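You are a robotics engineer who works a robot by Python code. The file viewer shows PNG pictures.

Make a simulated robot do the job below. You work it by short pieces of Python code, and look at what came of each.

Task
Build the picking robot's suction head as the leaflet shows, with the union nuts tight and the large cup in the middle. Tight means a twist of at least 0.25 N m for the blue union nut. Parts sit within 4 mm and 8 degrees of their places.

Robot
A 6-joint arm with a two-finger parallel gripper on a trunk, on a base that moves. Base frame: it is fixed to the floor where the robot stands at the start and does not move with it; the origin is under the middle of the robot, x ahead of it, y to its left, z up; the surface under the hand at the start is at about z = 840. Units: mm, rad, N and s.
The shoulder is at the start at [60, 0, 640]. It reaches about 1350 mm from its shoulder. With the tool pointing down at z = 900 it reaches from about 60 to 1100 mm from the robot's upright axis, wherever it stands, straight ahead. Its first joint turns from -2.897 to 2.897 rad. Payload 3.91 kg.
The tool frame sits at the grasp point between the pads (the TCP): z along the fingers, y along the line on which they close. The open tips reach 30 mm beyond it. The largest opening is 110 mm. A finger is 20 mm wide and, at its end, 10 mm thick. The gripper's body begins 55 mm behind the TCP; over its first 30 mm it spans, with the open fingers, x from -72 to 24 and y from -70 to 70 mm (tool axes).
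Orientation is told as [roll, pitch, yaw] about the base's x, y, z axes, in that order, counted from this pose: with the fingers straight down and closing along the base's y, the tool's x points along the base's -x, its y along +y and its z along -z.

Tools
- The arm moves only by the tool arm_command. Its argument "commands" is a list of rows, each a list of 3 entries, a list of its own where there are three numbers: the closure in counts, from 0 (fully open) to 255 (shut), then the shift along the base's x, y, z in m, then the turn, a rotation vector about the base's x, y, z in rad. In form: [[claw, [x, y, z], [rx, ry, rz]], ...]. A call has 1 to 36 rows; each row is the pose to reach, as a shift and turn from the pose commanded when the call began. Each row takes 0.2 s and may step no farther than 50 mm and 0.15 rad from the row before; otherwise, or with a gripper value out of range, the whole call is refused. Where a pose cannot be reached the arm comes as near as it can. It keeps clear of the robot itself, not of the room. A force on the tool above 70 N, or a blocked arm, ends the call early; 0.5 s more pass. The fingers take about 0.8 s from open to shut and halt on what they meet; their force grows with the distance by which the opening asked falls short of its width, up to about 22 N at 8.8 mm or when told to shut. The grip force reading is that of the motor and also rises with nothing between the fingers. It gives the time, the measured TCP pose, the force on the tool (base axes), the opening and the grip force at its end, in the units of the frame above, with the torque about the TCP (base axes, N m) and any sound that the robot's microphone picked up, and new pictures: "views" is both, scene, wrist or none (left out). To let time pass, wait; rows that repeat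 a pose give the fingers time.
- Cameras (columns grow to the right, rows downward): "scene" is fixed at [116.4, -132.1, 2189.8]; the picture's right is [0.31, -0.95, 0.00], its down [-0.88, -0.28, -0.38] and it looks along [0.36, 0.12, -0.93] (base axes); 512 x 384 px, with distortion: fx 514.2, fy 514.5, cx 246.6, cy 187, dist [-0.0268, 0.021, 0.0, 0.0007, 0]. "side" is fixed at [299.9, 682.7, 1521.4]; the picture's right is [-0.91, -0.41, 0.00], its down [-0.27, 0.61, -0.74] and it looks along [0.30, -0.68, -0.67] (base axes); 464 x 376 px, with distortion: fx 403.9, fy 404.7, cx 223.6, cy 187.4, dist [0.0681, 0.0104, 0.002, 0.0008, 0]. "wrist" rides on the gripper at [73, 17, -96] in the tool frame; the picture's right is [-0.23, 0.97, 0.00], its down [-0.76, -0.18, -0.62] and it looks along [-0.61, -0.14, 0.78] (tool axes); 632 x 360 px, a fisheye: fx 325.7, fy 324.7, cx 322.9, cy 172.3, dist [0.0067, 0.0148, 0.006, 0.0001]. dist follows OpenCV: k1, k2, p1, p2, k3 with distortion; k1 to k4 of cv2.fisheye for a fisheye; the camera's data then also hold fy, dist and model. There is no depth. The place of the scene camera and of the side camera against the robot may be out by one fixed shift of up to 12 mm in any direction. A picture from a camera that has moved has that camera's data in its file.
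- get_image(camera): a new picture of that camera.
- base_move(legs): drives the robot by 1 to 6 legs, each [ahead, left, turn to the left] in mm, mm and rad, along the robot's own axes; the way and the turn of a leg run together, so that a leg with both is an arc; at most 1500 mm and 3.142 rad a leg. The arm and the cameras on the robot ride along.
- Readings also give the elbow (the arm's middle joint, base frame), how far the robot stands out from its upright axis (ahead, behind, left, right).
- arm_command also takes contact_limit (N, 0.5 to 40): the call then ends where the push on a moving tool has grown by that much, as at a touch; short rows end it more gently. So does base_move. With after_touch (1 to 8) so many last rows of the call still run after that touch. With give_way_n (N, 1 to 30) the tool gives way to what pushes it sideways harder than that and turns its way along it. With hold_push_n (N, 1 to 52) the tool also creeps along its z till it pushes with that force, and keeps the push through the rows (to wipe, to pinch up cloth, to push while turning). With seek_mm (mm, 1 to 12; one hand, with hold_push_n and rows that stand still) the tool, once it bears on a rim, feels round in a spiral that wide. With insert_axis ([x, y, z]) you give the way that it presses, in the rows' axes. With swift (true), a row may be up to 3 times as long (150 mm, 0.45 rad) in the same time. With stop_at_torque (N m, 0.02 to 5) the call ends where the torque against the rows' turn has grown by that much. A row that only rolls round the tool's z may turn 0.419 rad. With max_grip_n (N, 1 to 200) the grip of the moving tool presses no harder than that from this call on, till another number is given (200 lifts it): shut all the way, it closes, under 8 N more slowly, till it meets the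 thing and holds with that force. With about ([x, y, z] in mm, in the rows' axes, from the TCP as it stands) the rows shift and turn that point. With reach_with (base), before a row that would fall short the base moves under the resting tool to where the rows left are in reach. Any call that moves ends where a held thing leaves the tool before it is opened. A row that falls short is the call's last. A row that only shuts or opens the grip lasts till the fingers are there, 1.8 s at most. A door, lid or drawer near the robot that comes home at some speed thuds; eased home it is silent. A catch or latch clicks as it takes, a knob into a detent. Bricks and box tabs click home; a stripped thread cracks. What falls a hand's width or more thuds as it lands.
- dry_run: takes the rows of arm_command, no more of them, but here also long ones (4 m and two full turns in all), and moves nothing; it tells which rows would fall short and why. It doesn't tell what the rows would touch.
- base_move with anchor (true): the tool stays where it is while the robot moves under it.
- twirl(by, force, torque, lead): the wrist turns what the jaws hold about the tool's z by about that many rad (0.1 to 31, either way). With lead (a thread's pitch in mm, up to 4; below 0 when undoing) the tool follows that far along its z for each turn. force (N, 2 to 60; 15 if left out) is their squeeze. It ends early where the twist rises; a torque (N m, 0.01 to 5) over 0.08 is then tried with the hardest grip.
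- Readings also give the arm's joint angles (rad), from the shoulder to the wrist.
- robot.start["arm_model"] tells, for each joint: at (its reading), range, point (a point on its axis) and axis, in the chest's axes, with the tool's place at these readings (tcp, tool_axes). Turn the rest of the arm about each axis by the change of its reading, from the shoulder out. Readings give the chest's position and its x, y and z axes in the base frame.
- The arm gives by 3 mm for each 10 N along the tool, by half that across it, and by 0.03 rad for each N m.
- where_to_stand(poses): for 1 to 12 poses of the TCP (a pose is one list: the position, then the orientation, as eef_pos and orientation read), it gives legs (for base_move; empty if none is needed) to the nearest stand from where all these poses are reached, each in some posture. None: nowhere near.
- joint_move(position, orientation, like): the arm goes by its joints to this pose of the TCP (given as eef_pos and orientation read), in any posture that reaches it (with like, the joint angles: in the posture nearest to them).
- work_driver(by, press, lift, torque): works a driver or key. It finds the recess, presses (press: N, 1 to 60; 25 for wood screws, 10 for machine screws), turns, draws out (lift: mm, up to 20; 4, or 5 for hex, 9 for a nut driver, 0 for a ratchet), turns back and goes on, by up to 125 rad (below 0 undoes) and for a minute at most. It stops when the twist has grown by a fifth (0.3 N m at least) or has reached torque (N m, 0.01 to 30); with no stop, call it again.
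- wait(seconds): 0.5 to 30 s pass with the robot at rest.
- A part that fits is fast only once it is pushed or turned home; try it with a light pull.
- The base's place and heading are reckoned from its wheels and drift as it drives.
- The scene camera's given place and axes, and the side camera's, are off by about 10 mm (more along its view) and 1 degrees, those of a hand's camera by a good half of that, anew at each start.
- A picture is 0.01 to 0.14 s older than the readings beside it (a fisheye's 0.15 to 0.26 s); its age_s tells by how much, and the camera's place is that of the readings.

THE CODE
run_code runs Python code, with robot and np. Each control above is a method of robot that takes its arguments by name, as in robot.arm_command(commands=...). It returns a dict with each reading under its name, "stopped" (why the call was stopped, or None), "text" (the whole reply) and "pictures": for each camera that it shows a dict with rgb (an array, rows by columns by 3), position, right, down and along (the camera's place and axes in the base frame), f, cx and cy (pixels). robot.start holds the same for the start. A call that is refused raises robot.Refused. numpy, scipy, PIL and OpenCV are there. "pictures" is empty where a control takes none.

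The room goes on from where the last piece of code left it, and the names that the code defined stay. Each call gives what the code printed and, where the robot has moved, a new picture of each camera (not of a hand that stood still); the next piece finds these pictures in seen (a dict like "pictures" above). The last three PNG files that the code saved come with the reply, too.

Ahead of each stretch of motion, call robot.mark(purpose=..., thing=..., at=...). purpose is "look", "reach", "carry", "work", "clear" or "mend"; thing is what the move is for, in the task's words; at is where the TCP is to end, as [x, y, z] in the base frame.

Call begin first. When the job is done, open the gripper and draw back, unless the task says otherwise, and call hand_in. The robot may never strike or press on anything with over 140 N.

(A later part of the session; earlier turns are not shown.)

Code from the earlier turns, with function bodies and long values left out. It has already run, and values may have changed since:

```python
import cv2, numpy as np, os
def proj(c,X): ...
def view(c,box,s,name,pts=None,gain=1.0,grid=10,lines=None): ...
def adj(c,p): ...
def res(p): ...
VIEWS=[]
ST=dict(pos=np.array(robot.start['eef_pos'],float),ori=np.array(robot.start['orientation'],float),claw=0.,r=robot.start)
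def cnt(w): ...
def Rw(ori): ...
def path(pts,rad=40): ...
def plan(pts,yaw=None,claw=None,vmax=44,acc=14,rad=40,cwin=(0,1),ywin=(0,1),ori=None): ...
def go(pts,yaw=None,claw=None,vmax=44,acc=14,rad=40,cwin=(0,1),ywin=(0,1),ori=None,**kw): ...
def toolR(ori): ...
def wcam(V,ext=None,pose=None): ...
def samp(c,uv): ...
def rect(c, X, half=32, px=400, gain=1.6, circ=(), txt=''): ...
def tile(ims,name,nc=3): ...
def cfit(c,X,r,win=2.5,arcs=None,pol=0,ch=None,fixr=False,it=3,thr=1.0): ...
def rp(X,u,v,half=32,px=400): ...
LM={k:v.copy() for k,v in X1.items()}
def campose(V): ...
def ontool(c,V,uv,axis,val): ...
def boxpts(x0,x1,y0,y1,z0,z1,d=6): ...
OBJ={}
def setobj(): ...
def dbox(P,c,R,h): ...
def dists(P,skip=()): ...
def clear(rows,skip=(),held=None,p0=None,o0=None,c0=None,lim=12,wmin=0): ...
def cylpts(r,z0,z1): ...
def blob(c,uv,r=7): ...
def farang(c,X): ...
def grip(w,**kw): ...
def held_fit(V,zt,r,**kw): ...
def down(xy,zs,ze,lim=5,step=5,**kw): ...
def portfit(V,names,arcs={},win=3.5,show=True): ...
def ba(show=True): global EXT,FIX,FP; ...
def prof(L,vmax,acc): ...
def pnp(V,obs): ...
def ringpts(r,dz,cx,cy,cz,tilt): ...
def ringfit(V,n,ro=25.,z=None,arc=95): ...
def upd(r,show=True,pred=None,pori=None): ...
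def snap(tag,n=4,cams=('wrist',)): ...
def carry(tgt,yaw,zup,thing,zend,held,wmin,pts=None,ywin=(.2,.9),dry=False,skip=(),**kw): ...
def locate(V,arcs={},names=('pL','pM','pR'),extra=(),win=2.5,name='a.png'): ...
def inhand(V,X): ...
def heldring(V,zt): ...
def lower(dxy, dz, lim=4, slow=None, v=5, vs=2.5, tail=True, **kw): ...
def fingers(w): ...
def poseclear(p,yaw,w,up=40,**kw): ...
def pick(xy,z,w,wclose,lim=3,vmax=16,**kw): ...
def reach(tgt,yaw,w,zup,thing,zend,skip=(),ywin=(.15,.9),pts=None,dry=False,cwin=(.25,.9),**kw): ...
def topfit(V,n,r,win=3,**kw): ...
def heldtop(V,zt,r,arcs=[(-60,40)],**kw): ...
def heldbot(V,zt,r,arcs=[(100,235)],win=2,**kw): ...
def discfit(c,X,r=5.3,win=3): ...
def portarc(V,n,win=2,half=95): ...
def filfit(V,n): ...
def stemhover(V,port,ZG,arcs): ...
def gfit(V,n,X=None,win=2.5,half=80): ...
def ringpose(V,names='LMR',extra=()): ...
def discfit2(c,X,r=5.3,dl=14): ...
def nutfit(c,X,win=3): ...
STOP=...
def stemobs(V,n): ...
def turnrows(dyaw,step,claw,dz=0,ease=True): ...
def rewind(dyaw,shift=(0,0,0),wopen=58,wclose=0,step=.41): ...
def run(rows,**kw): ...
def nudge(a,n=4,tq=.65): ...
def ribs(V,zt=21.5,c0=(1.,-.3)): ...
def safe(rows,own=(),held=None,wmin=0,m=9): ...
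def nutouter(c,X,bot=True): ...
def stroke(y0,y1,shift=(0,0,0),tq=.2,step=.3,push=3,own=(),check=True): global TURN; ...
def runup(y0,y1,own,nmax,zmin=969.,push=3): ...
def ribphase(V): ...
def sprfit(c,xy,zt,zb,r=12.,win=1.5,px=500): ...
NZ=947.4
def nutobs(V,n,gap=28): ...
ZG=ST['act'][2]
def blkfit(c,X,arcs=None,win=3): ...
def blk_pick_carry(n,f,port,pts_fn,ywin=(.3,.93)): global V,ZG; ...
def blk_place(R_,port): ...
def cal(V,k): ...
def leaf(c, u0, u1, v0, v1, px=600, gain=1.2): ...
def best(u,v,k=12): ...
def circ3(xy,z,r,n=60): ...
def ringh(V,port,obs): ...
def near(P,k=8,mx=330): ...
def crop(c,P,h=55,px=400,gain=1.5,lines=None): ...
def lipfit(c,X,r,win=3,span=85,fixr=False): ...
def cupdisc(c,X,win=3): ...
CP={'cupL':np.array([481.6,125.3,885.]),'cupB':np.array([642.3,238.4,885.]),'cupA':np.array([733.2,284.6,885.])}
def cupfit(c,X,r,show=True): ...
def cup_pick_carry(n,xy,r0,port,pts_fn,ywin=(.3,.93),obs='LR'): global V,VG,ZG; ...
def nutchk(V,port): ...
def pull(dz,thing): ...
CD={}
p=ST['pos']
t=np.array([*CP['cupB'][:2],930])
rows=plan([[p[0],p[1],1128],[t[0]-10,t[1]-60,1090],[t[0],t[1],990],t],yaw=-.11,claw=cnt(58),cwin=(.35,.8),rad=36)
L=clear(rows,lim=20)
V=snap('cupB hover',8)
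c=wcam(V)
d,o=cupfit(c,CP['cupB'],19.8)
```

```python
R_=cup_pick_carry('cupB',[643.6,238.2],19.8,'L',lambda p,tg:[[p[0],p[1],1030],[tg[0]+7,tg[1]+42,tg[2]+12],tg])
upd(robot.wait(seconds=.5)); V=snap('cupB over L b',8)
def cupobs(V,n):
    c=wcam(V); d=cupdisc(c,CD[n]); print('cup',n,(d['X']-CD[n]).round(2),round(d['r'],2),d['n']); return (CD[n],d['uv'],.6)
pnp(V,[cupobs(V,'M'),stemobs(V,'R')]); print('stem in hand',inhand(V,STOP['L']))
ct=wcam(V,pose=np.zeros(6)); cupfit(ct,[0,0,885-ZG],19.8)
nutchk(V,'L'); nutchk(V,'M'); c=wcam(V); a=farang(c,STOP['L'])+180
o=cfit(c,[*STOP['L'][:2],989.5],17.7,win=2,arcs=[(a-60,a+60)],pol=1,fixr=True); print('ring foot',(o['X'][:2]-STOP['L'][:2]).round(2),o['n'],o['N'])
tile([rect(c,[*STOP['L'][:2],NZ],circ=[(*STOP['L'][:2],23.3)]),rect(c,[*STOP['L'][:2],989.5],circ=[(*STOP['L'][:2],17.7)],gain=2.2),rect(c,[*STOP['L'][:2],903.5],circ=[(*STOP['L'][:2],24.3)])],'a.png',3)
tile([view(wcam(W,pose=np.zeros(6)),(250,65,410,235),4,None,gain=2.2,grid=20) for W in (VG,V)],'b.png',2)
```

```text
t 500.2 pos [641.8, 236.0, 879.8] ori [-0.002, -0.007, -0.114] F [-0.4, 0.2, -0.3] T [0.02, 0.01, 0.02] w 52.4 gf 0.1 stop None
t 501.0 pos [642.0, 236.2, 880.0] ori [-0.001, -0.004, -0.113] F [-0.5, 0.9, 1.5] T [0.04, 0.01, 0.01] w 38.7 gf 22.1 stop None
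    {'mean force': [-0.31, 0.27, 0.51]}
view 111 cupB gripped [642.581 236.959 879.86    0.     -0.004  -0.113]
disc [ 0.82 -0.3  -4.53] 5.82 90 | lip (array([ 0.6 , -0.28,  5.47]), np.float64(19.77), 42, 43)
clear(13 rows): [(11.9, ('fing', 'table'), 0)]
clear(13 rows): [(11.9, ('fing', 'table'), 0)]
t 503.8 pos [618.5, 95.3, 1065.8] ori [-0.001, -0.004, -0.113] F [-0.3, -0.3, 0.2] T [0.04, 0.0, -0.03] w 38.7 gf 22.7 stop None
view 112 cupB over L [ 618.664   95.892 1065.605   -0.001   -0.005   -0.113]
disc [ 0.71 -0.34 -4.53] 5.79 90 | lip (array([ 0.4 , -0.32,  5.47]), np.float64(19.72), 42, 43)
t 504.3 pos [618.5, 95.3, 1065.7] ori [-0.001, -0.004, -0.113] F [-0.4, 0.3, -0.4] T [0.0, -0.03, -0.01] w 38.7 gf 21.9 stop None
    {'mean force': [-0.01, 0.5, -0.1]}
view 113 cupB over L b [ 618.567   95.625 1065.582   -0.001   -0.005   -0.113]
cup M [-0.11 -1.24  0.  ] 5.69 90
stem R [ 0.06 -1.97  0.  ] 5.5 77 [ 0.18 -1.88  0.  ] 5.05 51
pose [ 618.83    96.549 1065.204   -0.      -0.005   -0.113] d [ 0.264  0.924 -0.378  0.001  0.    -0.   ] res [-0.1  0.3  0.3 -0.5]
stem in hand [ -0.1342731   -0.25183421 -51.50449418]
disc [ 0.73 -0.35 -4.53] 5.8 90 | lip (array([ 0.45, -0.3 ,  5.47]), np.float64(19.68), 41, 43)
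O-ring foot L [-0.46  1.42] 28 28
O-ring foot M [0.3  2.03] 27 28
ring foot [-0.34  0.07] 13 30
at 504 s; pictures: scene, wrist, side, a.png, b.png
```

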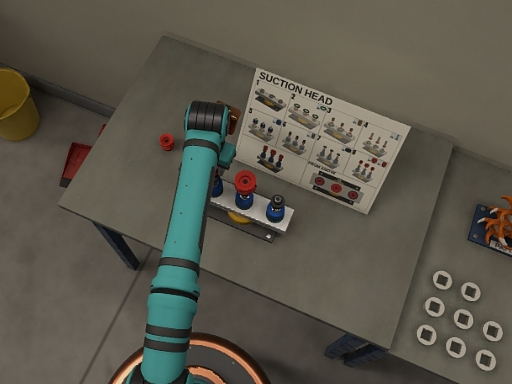

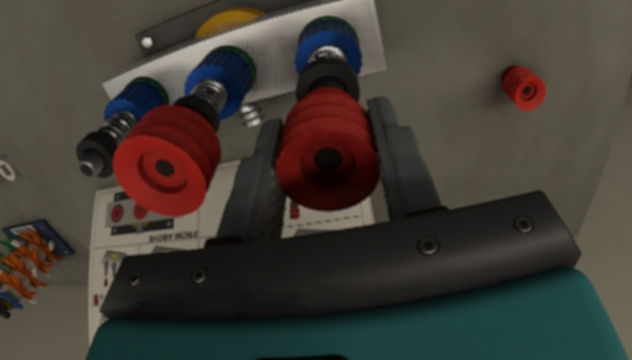

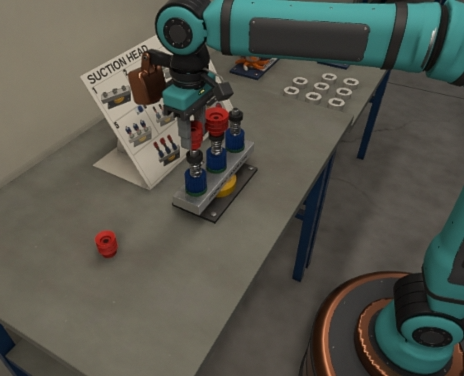

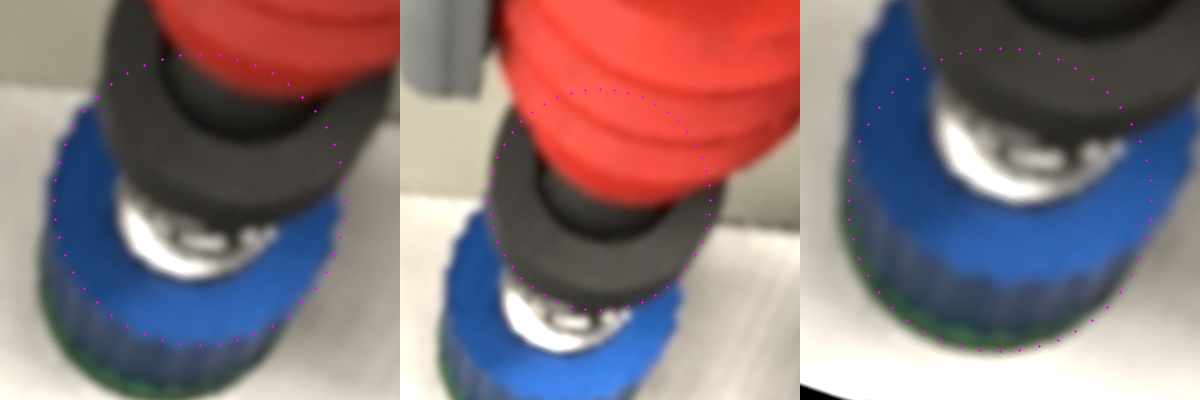

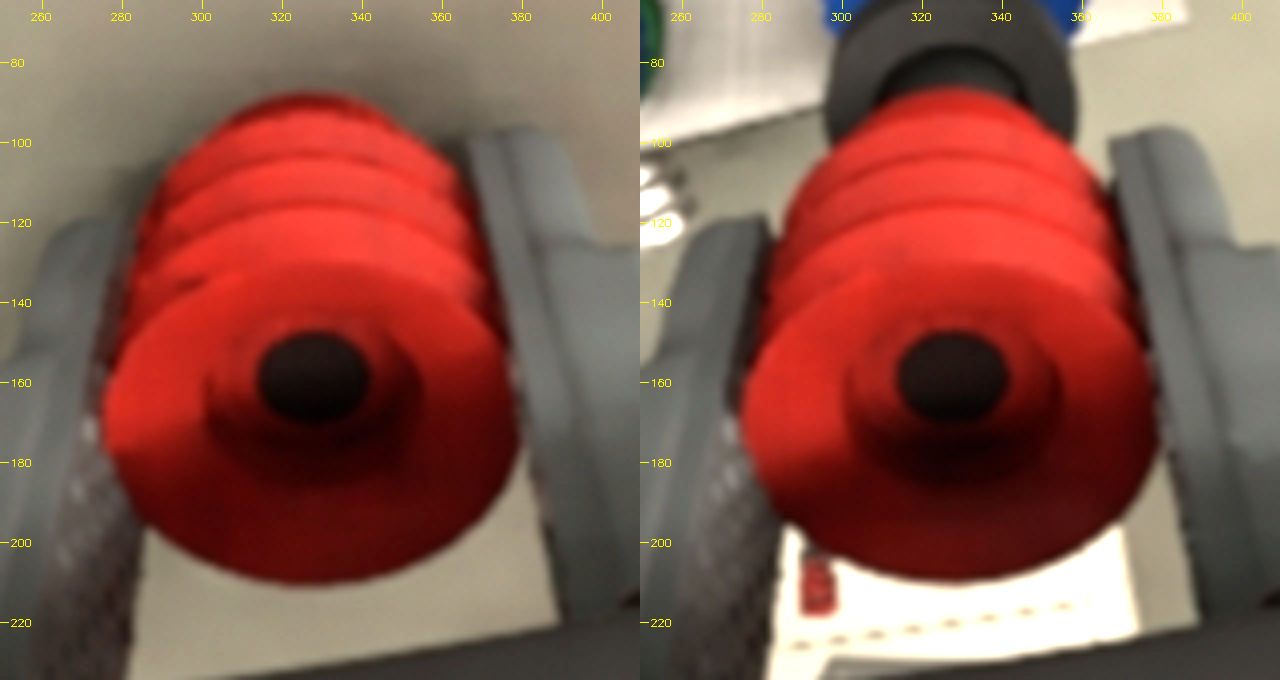

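```python
ST['pos']=V['pose'][:3].copy(); z0=ST['act'][2]; print(z0)
robot.mark(purpose='work',thing='press small cup onto stem',at=[618.9,96.3,1043.])
r=lower([-0.1,0.1],25,lim=12,slow=(7,25),vs=2.5)
print('went',z0-ST['act'][2])
V=snap('cupB down',6); pnp(V,[cupobs(V,'M'),stemobs(V,'R')]); print('stem in hand',inhand(V,STOP['L']))
ct=wcam(V,pose=np.zeros(6)); cupfit(ct,[0,0,885-ZG],19.8)
```

```text
1065.7
t 506.6 pos [618.4, 95.3, 1044.0] ori [0.0, -0.007, -0.115] F [0.5, 0.8, 11.8] T [0.04, 0.08, -0.02] w 38.7 gf 22.0 stop None
    {'heard': 'snap'}
went 21.700000000000045
view 114 cupB down [ 618.52    95.688 1044.091   -0.      -0.007   -0.115]
cup M [ 0.41 -1.66  0.  ] 5.74 90
stem R [ 0.62 -2.51  0.  ] 5.71 65 [ 0.59 -2.41  0.  ] 5.23 44
pose [ 618.361   96.848 1043.636    0.      -0.007   -0.115] d [-0.159  1.16  -0.454  0.001  0.    -0.   ] res [-0.   0.2  0.2 -0.5]
stem in hand [  0.43371117  -0.50915765 -29.93972822]
disc [ 0.7  -0.34 -4.53] 5.79 90 | lip (array([ 0.4 , -0.32,  5.47]), np.float64(19.73), 42, 43)
at 507 s; pictures: scene, wrist, side
```

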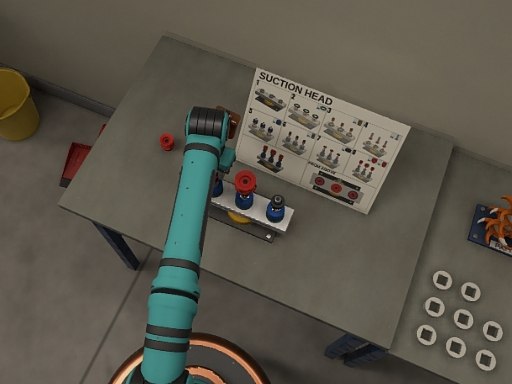

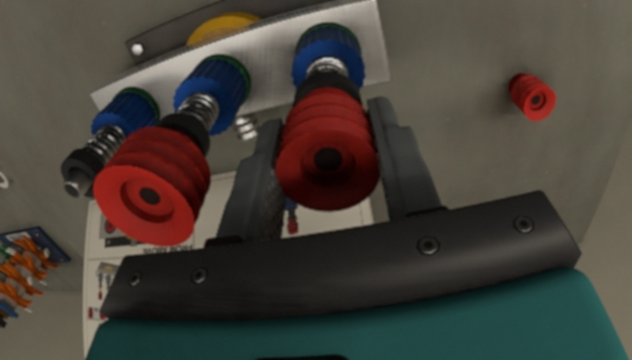

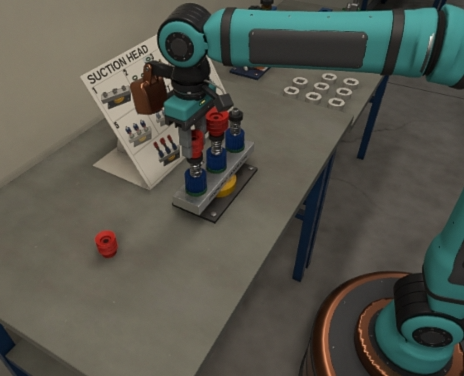

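```python
r=pull(6.2,'small cup')
```

```text
t 507.5 pos [618.7, 95.4, 1044.2] ori [-0.002, -0.006, -0.113] F [-1.3, -0.2, -5.0] T [-0.02, 0.04, -0.01] w 38.7 gf 22.3 stop None
    {'mean force': [-0.26, -0.04, -3.6]}
at 508 s; pictures: scene, wrist, side
```

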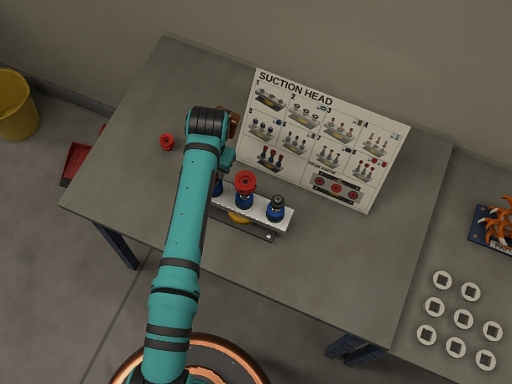

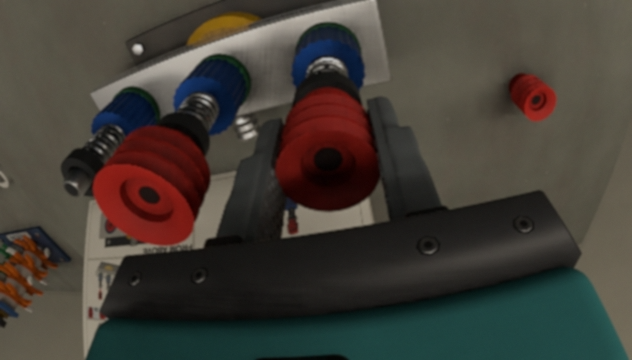

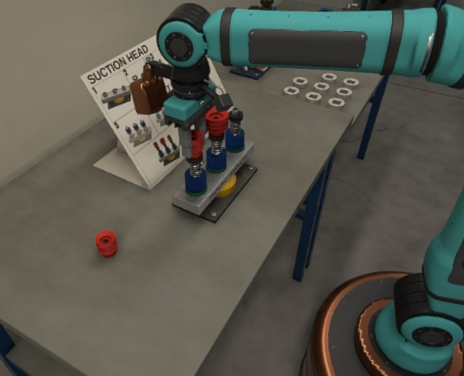

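```python
robot.mark(purpose='clear',thing='small cup',at=[618.7,95.4,1045.]); grip(56)
V=snap('cupB released',8); pnp(V,[cupobs(V,'M'),stemobs(V,'R')]); c=wcam(V); d,o=cupfit(c,[*STOP['L'][:2],1049.5],19.8)
CD['L']=np.array([*STOP['L'][:2],1039.5]); OBJ['uL']=(*LM['pL'][:2],20,1001,1050)
ST['pos']=V['pose'][:3].copy()+[0,0,1.5]; p=ST['pos']; t=np.array([*CP['cupA'][:2],930])
rows=plan([[p[0],p[1],1122],[t[0]-30,t[1]-50,1055],[t[0],t[1],980],t],yaw=-.11,claw=cnt(58),cwin=(.1,.8),rad=34); L=clear(rows,lim=20)
assert min(l[0] for l in L)>5.5
robot.mark(purpose='reach',thing='small cup',at=[733.2,284.6,879]); run(rows)
V=snap('cupA hover',8); c=wcam(V); d,o=cupfit(c,CP['cupA'],19.8)
tile([rect(c,o['X'],half=40,circ=[(*o['X'][:2],o['r'])],gain=1.3)],'a.png',1)
```

```text
t 508.5 pos [618.8, 95.4, 1044.0] ori [-0.002, -0.006, -0.113] F [0.3, -0.4, -0.4] T [0.0, 0.02, 0.0] w 56.2 gf 0.1 stop None
    {'mean force': [-0.04, -0.16, -0.25]}
view 115 cupB released [ 618.743   95.753 1044.194   -0.002   -0.005   -0.113]
cup M [ 0.43 -1.86  0.  ] 5.75 90
stem R [ 0.61 -2.71  0.  ] 5.7 79 [ 0.61 -2.57  0.  ] 5.23 49
pose [ 618.604   97.048 1043.678   -0.001   -0.005   -0.113] d [-0.138  1.295 -0.516  0.001  0.    -0.   ] res [-0.   0.2  0.2 -0.5]
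disc [ 618.91   96.56 1039.5 ] 5.75 90 | lip (array([ 618.5 ,   96.66, 1049.5 ]), np.float64(19.82), 43, 43)
clear(14 rows): [(5.7, ('fing', 'uL'), 2), (12.4, ('fing', 'cupA'), 13), (15.7, ('fing', 'bL'), 0), (18.4, ('fing', 'sL'), 0), (19.7, ('fing', 'uM'), 0)]
t 511.6 pos [734.4, 283.3, 931.1] ori [-0.002, 0.001, -0.115] F [-0.6, -0.1, -0.3] T [-0.03, 0.03, 0.02] w 57.9 gf 0.1 stop None
view 116 cupA hover [733.987 283.787 930.637  -0.      0.002  -0.114]
disc [733.29 283.76 875.  ] 5.65 90 | lip (array([733.17, 283.75, 885.  ]), np.float64(19.66), 43, 43)
at 512 s; pictures: scene, wrist, side, a.png
```

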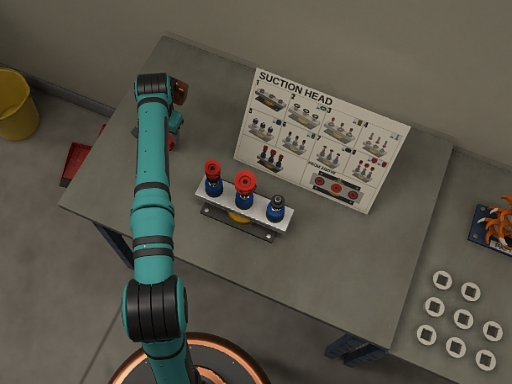

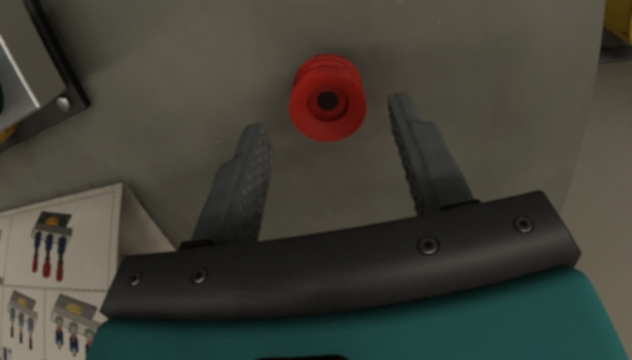

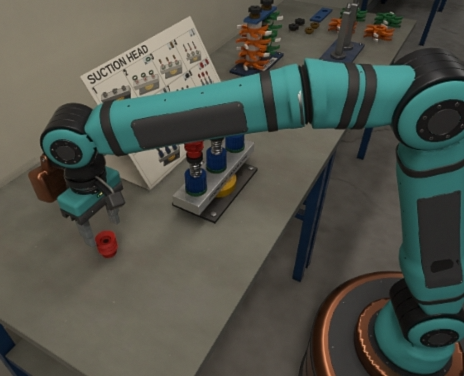

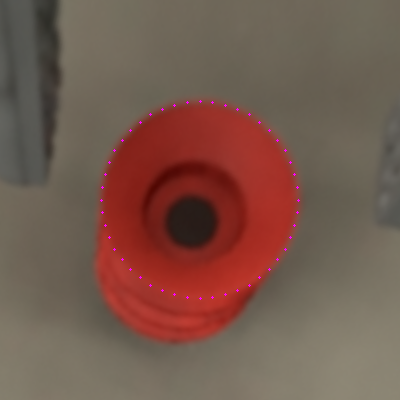

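```python
ptsA=lambda p,tg:[[p[0],p[1],975],[650,160,1116],[tg[0]+1,tg[1]+4,1122],tg]
H=np.vstack([cylpts(20,-30.5,5.5),cylpts(15,-42.5,-30.5)])
sv=ST['pos'].copy(); ST['pos']=np.array([733.3,283.8,879.5]); svc=ST['claw']; ST['claw']=255
tg=[*LM['pR'][:2],1065.5]; rows=plan(ptsA(ST['pos'],tg),yaw=-.11,vmax=40,acc=11,rad=40); L=clear(rows,held=H,wmin=39,skip=('cupA',),lim=40)
ST['pos']=sv; ST['claw']=svc
assert min(l[0] for l in L if l[1][1] not in('table','sR'))>12
R_=cup_pick_carry('cupA',[733.4,283.8],19.8,'R',ptsA)
upd(robot.wait(seconds=.5)); V=snap('cupA over R b',8)
pnp(V,[cupobs(V,'M')]); print('stem in hand',inhand(V,STOP['R']))
ct=wcam(V,pose=np.zeros(6)); cupfit(ct,[0,0,885-ZG],19.8)
nutchk(V,'R'); nutchk(V,'M'); c=wcam(V); a=farang(c,STOP['R'])+180
o=cfit(c,[*STOP['R'][:2],989.5],17.7,win=2,arcs=[(a-60,a+60)],pol=1,fixr=True); print('ring foot',(o['X'][:2]-STOP['R'][:2]).round(2),o['n'],o['N'])
tile([rect(c,[*STOP['R'][:2],NZ],circ=[(*STOP['R'][:2],23.3)]),rect(c,[*STOP['R'][:2],989.5],circ=[(*STOP['R'][:2],17.7)],gain=2.2),rect(c,[*STOP['R'][:2],903.5],circ=[(*STOP['R'][:2],24.3)])],'a.png',3)
tile([view(wcam(W,pose=np.zeros(6)),(270,10,390,220),4,None,gain=2.2,grid=20) for W in (VIEWS[113],V)],'b.png',2)
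```

```text
clear(20 rows): [(11.9, ('fing', 'table'), 0), (21.6, ('fing', 'sR'), 19), (28.3, ('fing', 'uL'), 9), (28.5, ('fing', 'uM'), 19), (30.8, ('fing', 'bR'), 19), (39.1, ('held', 'table'), 0)]
t 513.4 pos [733.4, 283.5, 878.2] ori [-0.003, -0.001, -0.115] F [0.6, -0.1, -0.8] T [-0.03, 0.03, -0.02] w 53.1 gf 0.0 stop None
t 514.4 pos [733.9, 283.7, 878.5] ori [-0.003, 0.001, -0.113] F [-0.5, 0.4, 0.2] T [0.01, 0.0, 0.01] w 39.1 gf 22.0 stop None
    {'mean force': [0.28, 0.3, 0.03]}
view 117 cupA gripped [733.405 283.885 878.784  -0.002   0.002  -0.112]
disc [ 0.99 -0.34 -3.64] 5.83 90 | lip (array([ 0.92, -0.33,  6.36]), np.float64(19.68), 43, 43)
clear(20 rows): [(11.1, ('fing', 'table'), 0)]
clear(20 rows): [(11.1, ('fing', 'table'), 0)]
t 519.2 pos [596.2, -83.0, 1064.7] ori [-0.002, 0.001, -0.113] F [0.0, 0.5, -0.7] T [-0.02, -0.01, 0.01] w 39.1 gf 22.1 stop None
view 118 cupA over R [ 597.712  -82.515 1064.976   -0.001    0.002   -0.114]
disc [ 1.03 -0.31 -3.64] 5.81 90 | lip (array([ 0.83, -0.39,  6.36]), np.float64(19.7), 39, 43)
t 519.7 pos [596.2, -83.1, 1064.7] ori [-0.002, 0.001, -0.113] F [0.2, 0.3, 0.2] T [0.01, 0.0, -0.02] w 39.1 gf 21.7 stop None
    {'mean force': [0.12, -0.31, -0.3]}
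view 119 cupA over R b [ 596.845  -82.73  1064.991   -0.001    0.002   -0.114]
cup M [-0.66 -0.98  0.  ] 5.71 90
pose [ 597.348  -81.878 1065.179   -0.001    0.002   -0.114] d [ 0.503  0.853  0.188  0.    -0.    -0.   ] res [0.1 0. ]
stem in hand [  1.97307861  -0.42884915 -51.47604159]
disc [ 1.04 -0.32 -3.64] 5.82 90 | lip (array([ 0.79, -0.39,  6.36]), np.float64(19.71), 39, 43)
O-ring foot R [-0.67 -0.19] 28 28
O-ring foot M [0.36 0.91] 19 28
ring foot [-0.12 -0.67] 14 30
at 520 s; pictures: scene, wrist, side, a.png, b.png
```

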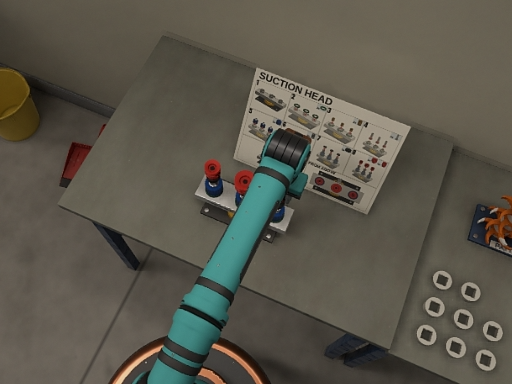

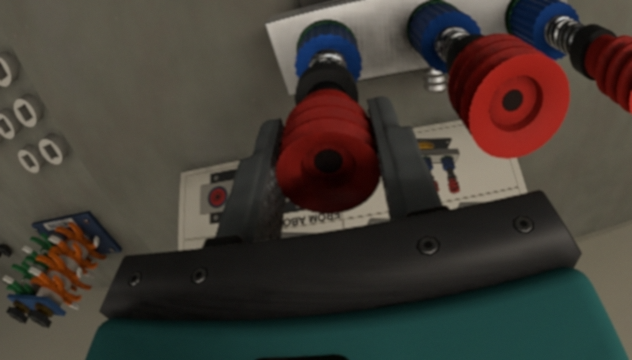

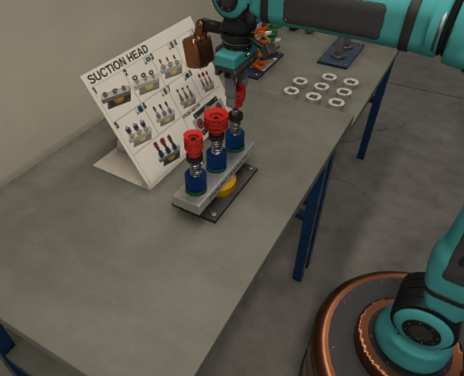

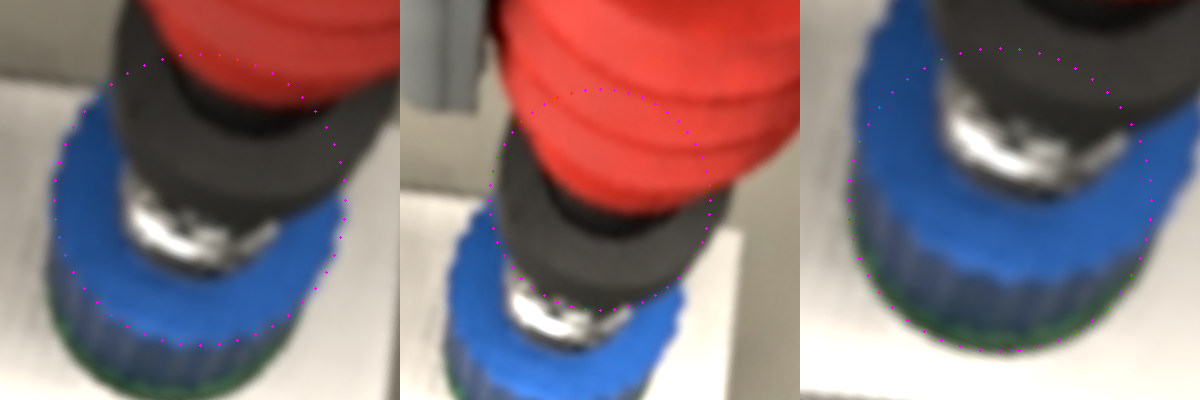

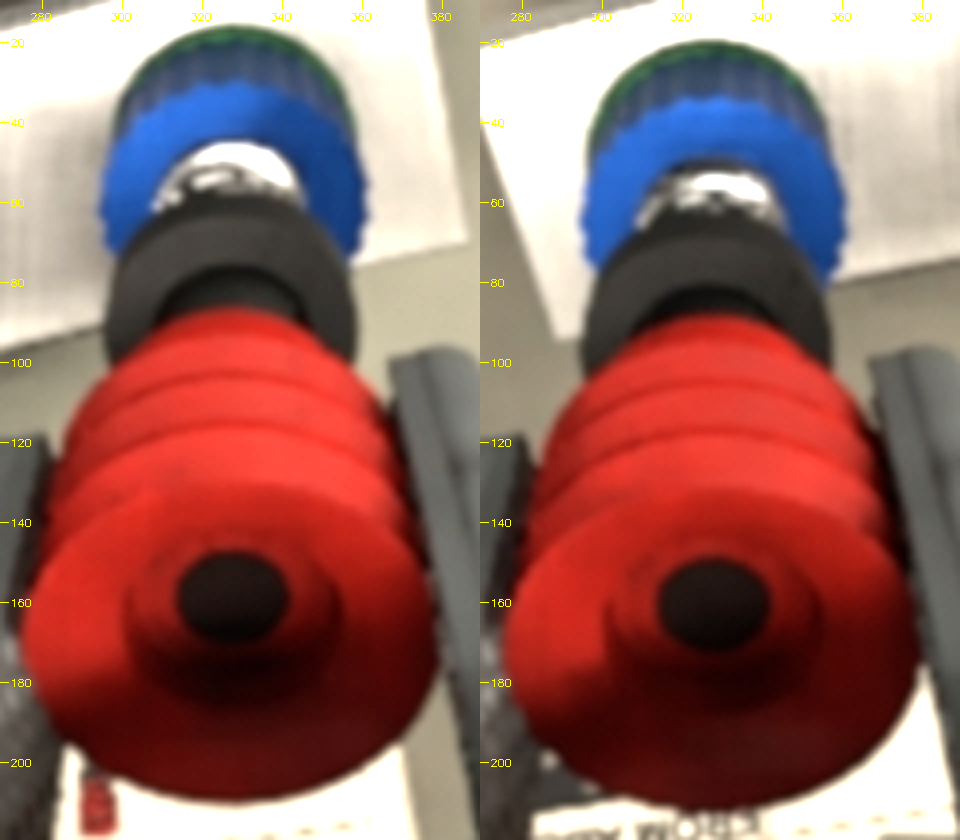

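```python
ST['pos']=V['pose'][:3].copy(); z0=ST['act'][2]; print(z0)
robot.mark(purpose='work',thing='press small cup onto stem',at=[599.2,-82.6,1043.])
r=lower([1.9,-0.35],25.6,lim=13,slow=(7,26),vs=2.5)
print('went',z0-ST['act'][2])
V=snap('cupA down',6); pnp(V,[cupobs(V,'M')]); print('stem in hand',inhand(V,STOP['R']))
ct=wcam(V,pose=np.zeros(6)); cupfit(ct,[0,0,885-ZG],19.8)
```

```text
1064.7
t 521.9 pos [598.9, -82.8, 1043.3] ori [0.002, 0.0, -0.115] F [0.2, 0.8, 8.6] T [0.02, 0.19, 0.0] w 39.1 gf 22.0 stop None
    {'heard': 'snap'}
went 21.40000000000009
view 120 cupA down [ 598.518  -82.731 1043.355    0.002   -0.001   -0.113]
cup M [-0.05 -0.57  0.  ] 5.77 90
pose [ 598.501  -82.222 1043.429    0.002   -0.001   -0.113] d [-0.017  0.509  0.073  0.     0.     0.   ] res [ 0. -0.]
stem in hand [  0.67844874  -0.34806859 -29.72828183]
disc [ 1.04 -0.32 -3.64] 5.82 90 | lip (array([ 0.78, -0.38,  6.36]), np.float64(19.71), 37, 43)
at 522 s; pictures: scene, wrist, side
```

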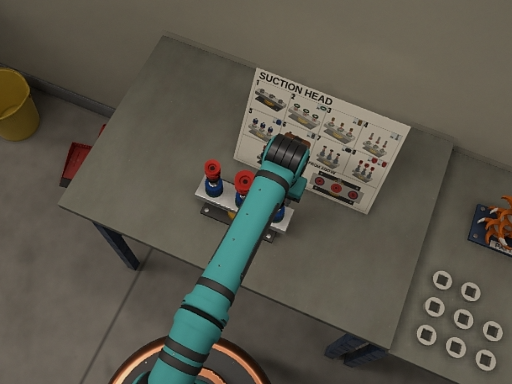

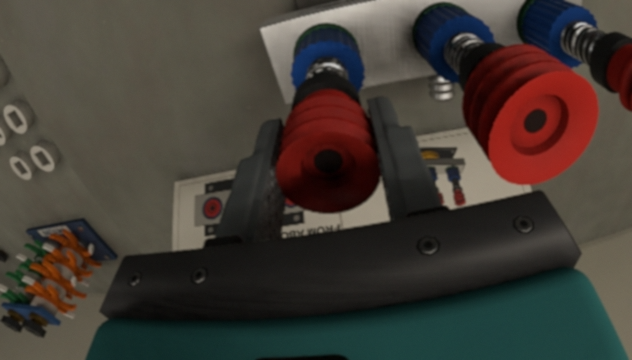

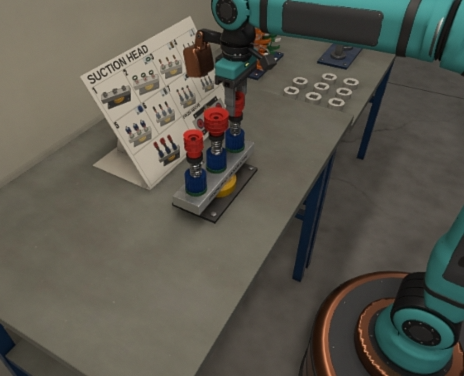

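```python
r=pull(5.5,'small cup')
```

```text
t 522.8 pos [599.3, -82.5, 1043.4] ori [0.002, 0.0, -0.115] F [-0.4, 0.4, -4.2] T [0.02, 0.08, 0.01] w 39.1 gf 21.3 stop None
    {'mean force': [-1.11, 0.35, -2.79]}
at 523 s; pictures: scene, wrist, side
```

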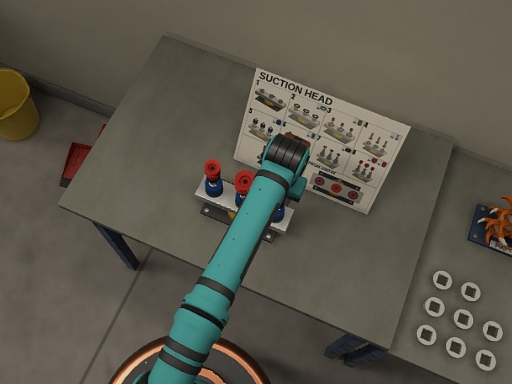

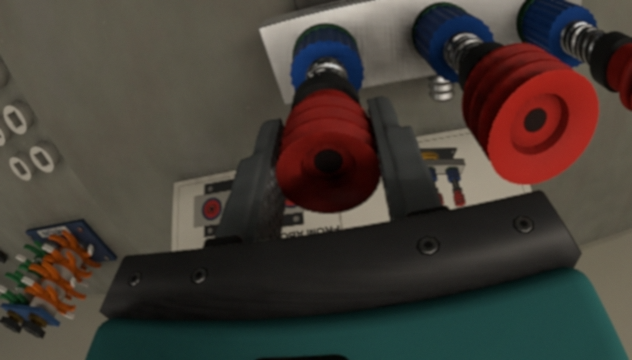

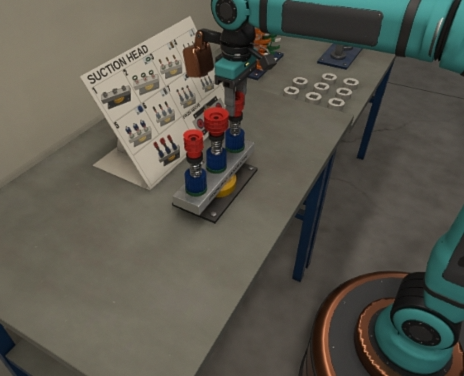

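```python
robot.mark(purpose='clear',thing='small cup',at=[520.,-170.,1170.]); grip(56)
OBJ['uR']=(*LM['pR'][:2],20,1001,1050); ST['pos']=np.array([598.5,-82.2,1044.5]); p=ST['pos']
rows=plan([[p[0],p[1],1130],[520,-170,1170]],claw=0,cwin=(.4,1),rad=34); L=clear(rows,lim=20); assert min(l[0] for l in L)>5.5
run(rows); upd(robot.wait(seconds=1))
V=snap('final',8,cams=('wrist','side','scene')); cs=cal(V,'side'); sc=cal(V,'scene')
view(cs,(165,95,270,225),8,'a.png',gain=1.6,grid=0,lines=[proj(cs,circ3(LM['p'+q],1049.5,r_,30)) for q,r_ in zip('LMR',(19.8,26.6,19.8))])
view(sc,(170,60,420,260),5,'b.png',gain=1.4,grid=0)
```

```text
t 523.8 pos [599.2, -82.9, 1043.2] ori [0.002, 0.0, -0.115] F [-0.6, -0.1, -0.2] T [-0.03, 0.0, -0.01] w 56.2 gf 0.0 stop None
    {'mean force': [-0.06, 0.21, -0.4]}
clear(10 rows): [(7.7, ('fing', 'uR'), 0), (15.4, ('fing', 'bR'), 0), (18.7, ('fing', 'sR'), 0), (18.7, ('fing', 'uM'), 0)]
t 526.1 pos [521.7, -170.2, 1169.6] ori [0.0, -0.002, -0.115] F [0.2, -0.7, -0.4] T [0.03, -0.02, 0.02] w 107.7 gf 0.1 stop None
t 527.1 pos [521.7, -170.2, 1169.6] ori [-0.002, -0.002, -0.112] F [-0.1, 0.6, -0.2] T [-0.01, 0.01, 0.01] w 107.7 gf 0.0 stop None
    {'mean force': [-0.04, -0.15, 0.08]}
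view 121 final [ 521.564 -170.202 1169.639   -0.001   -0.002   -0.112]
at 527 s; pictures: scene, wrist, side, a.png, b.png
```

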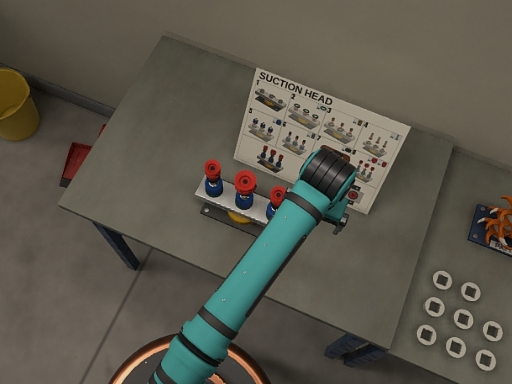

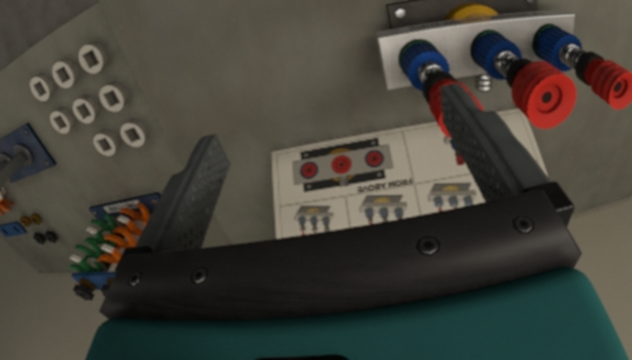

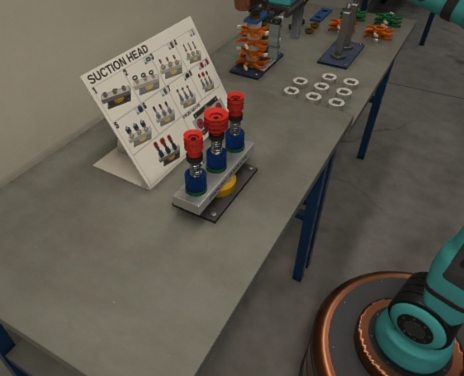

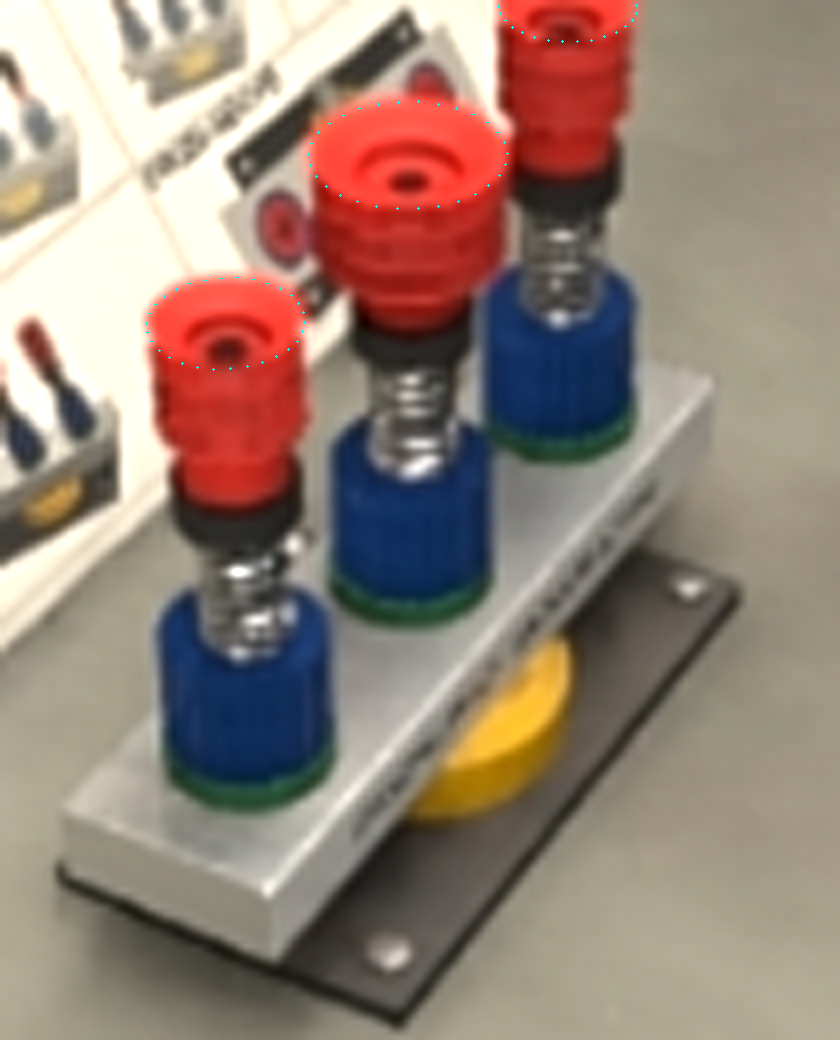

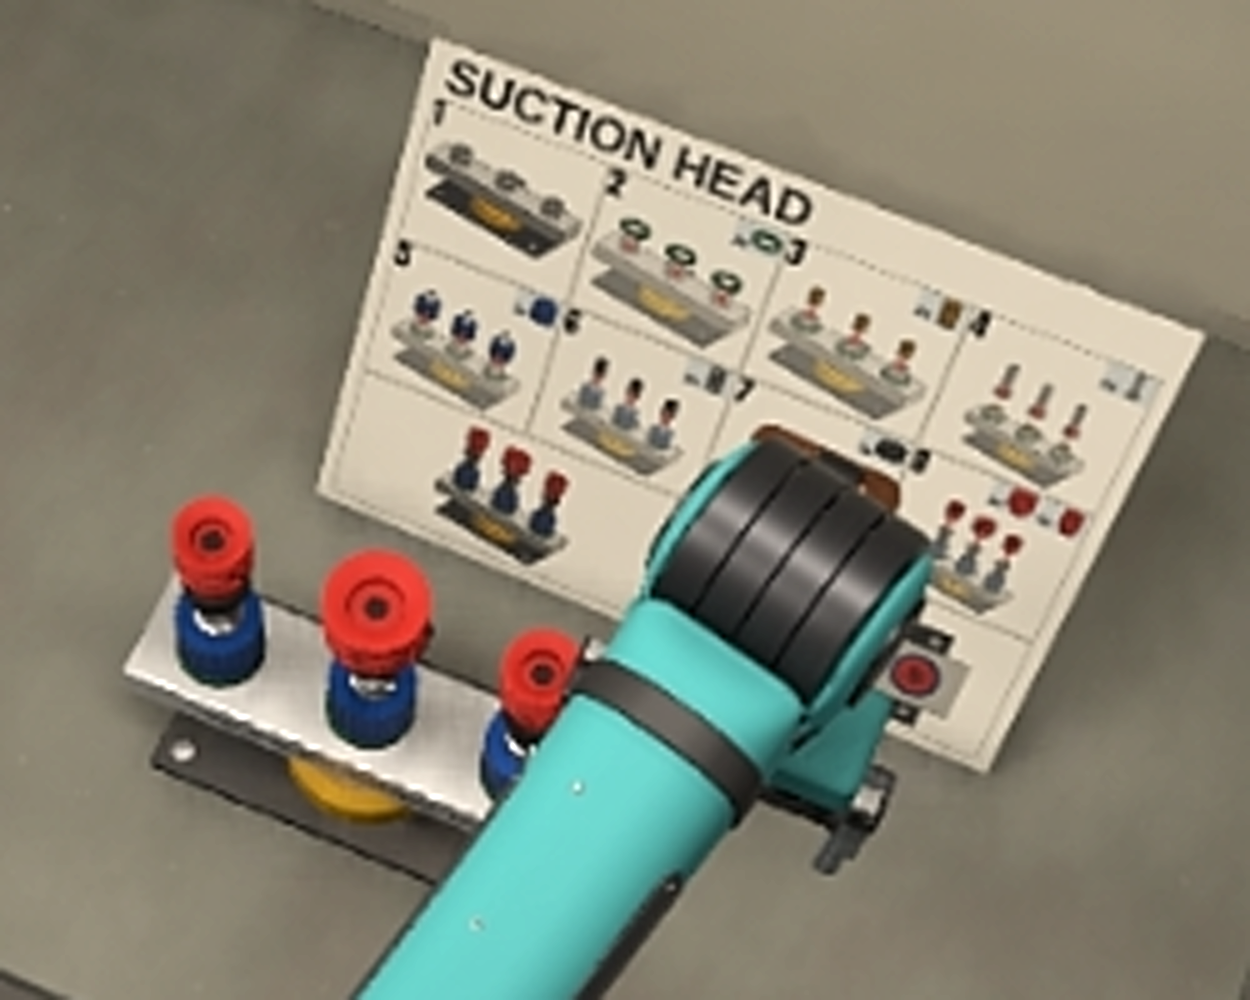

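Request:
hand_in()

```text
Handed in.
```

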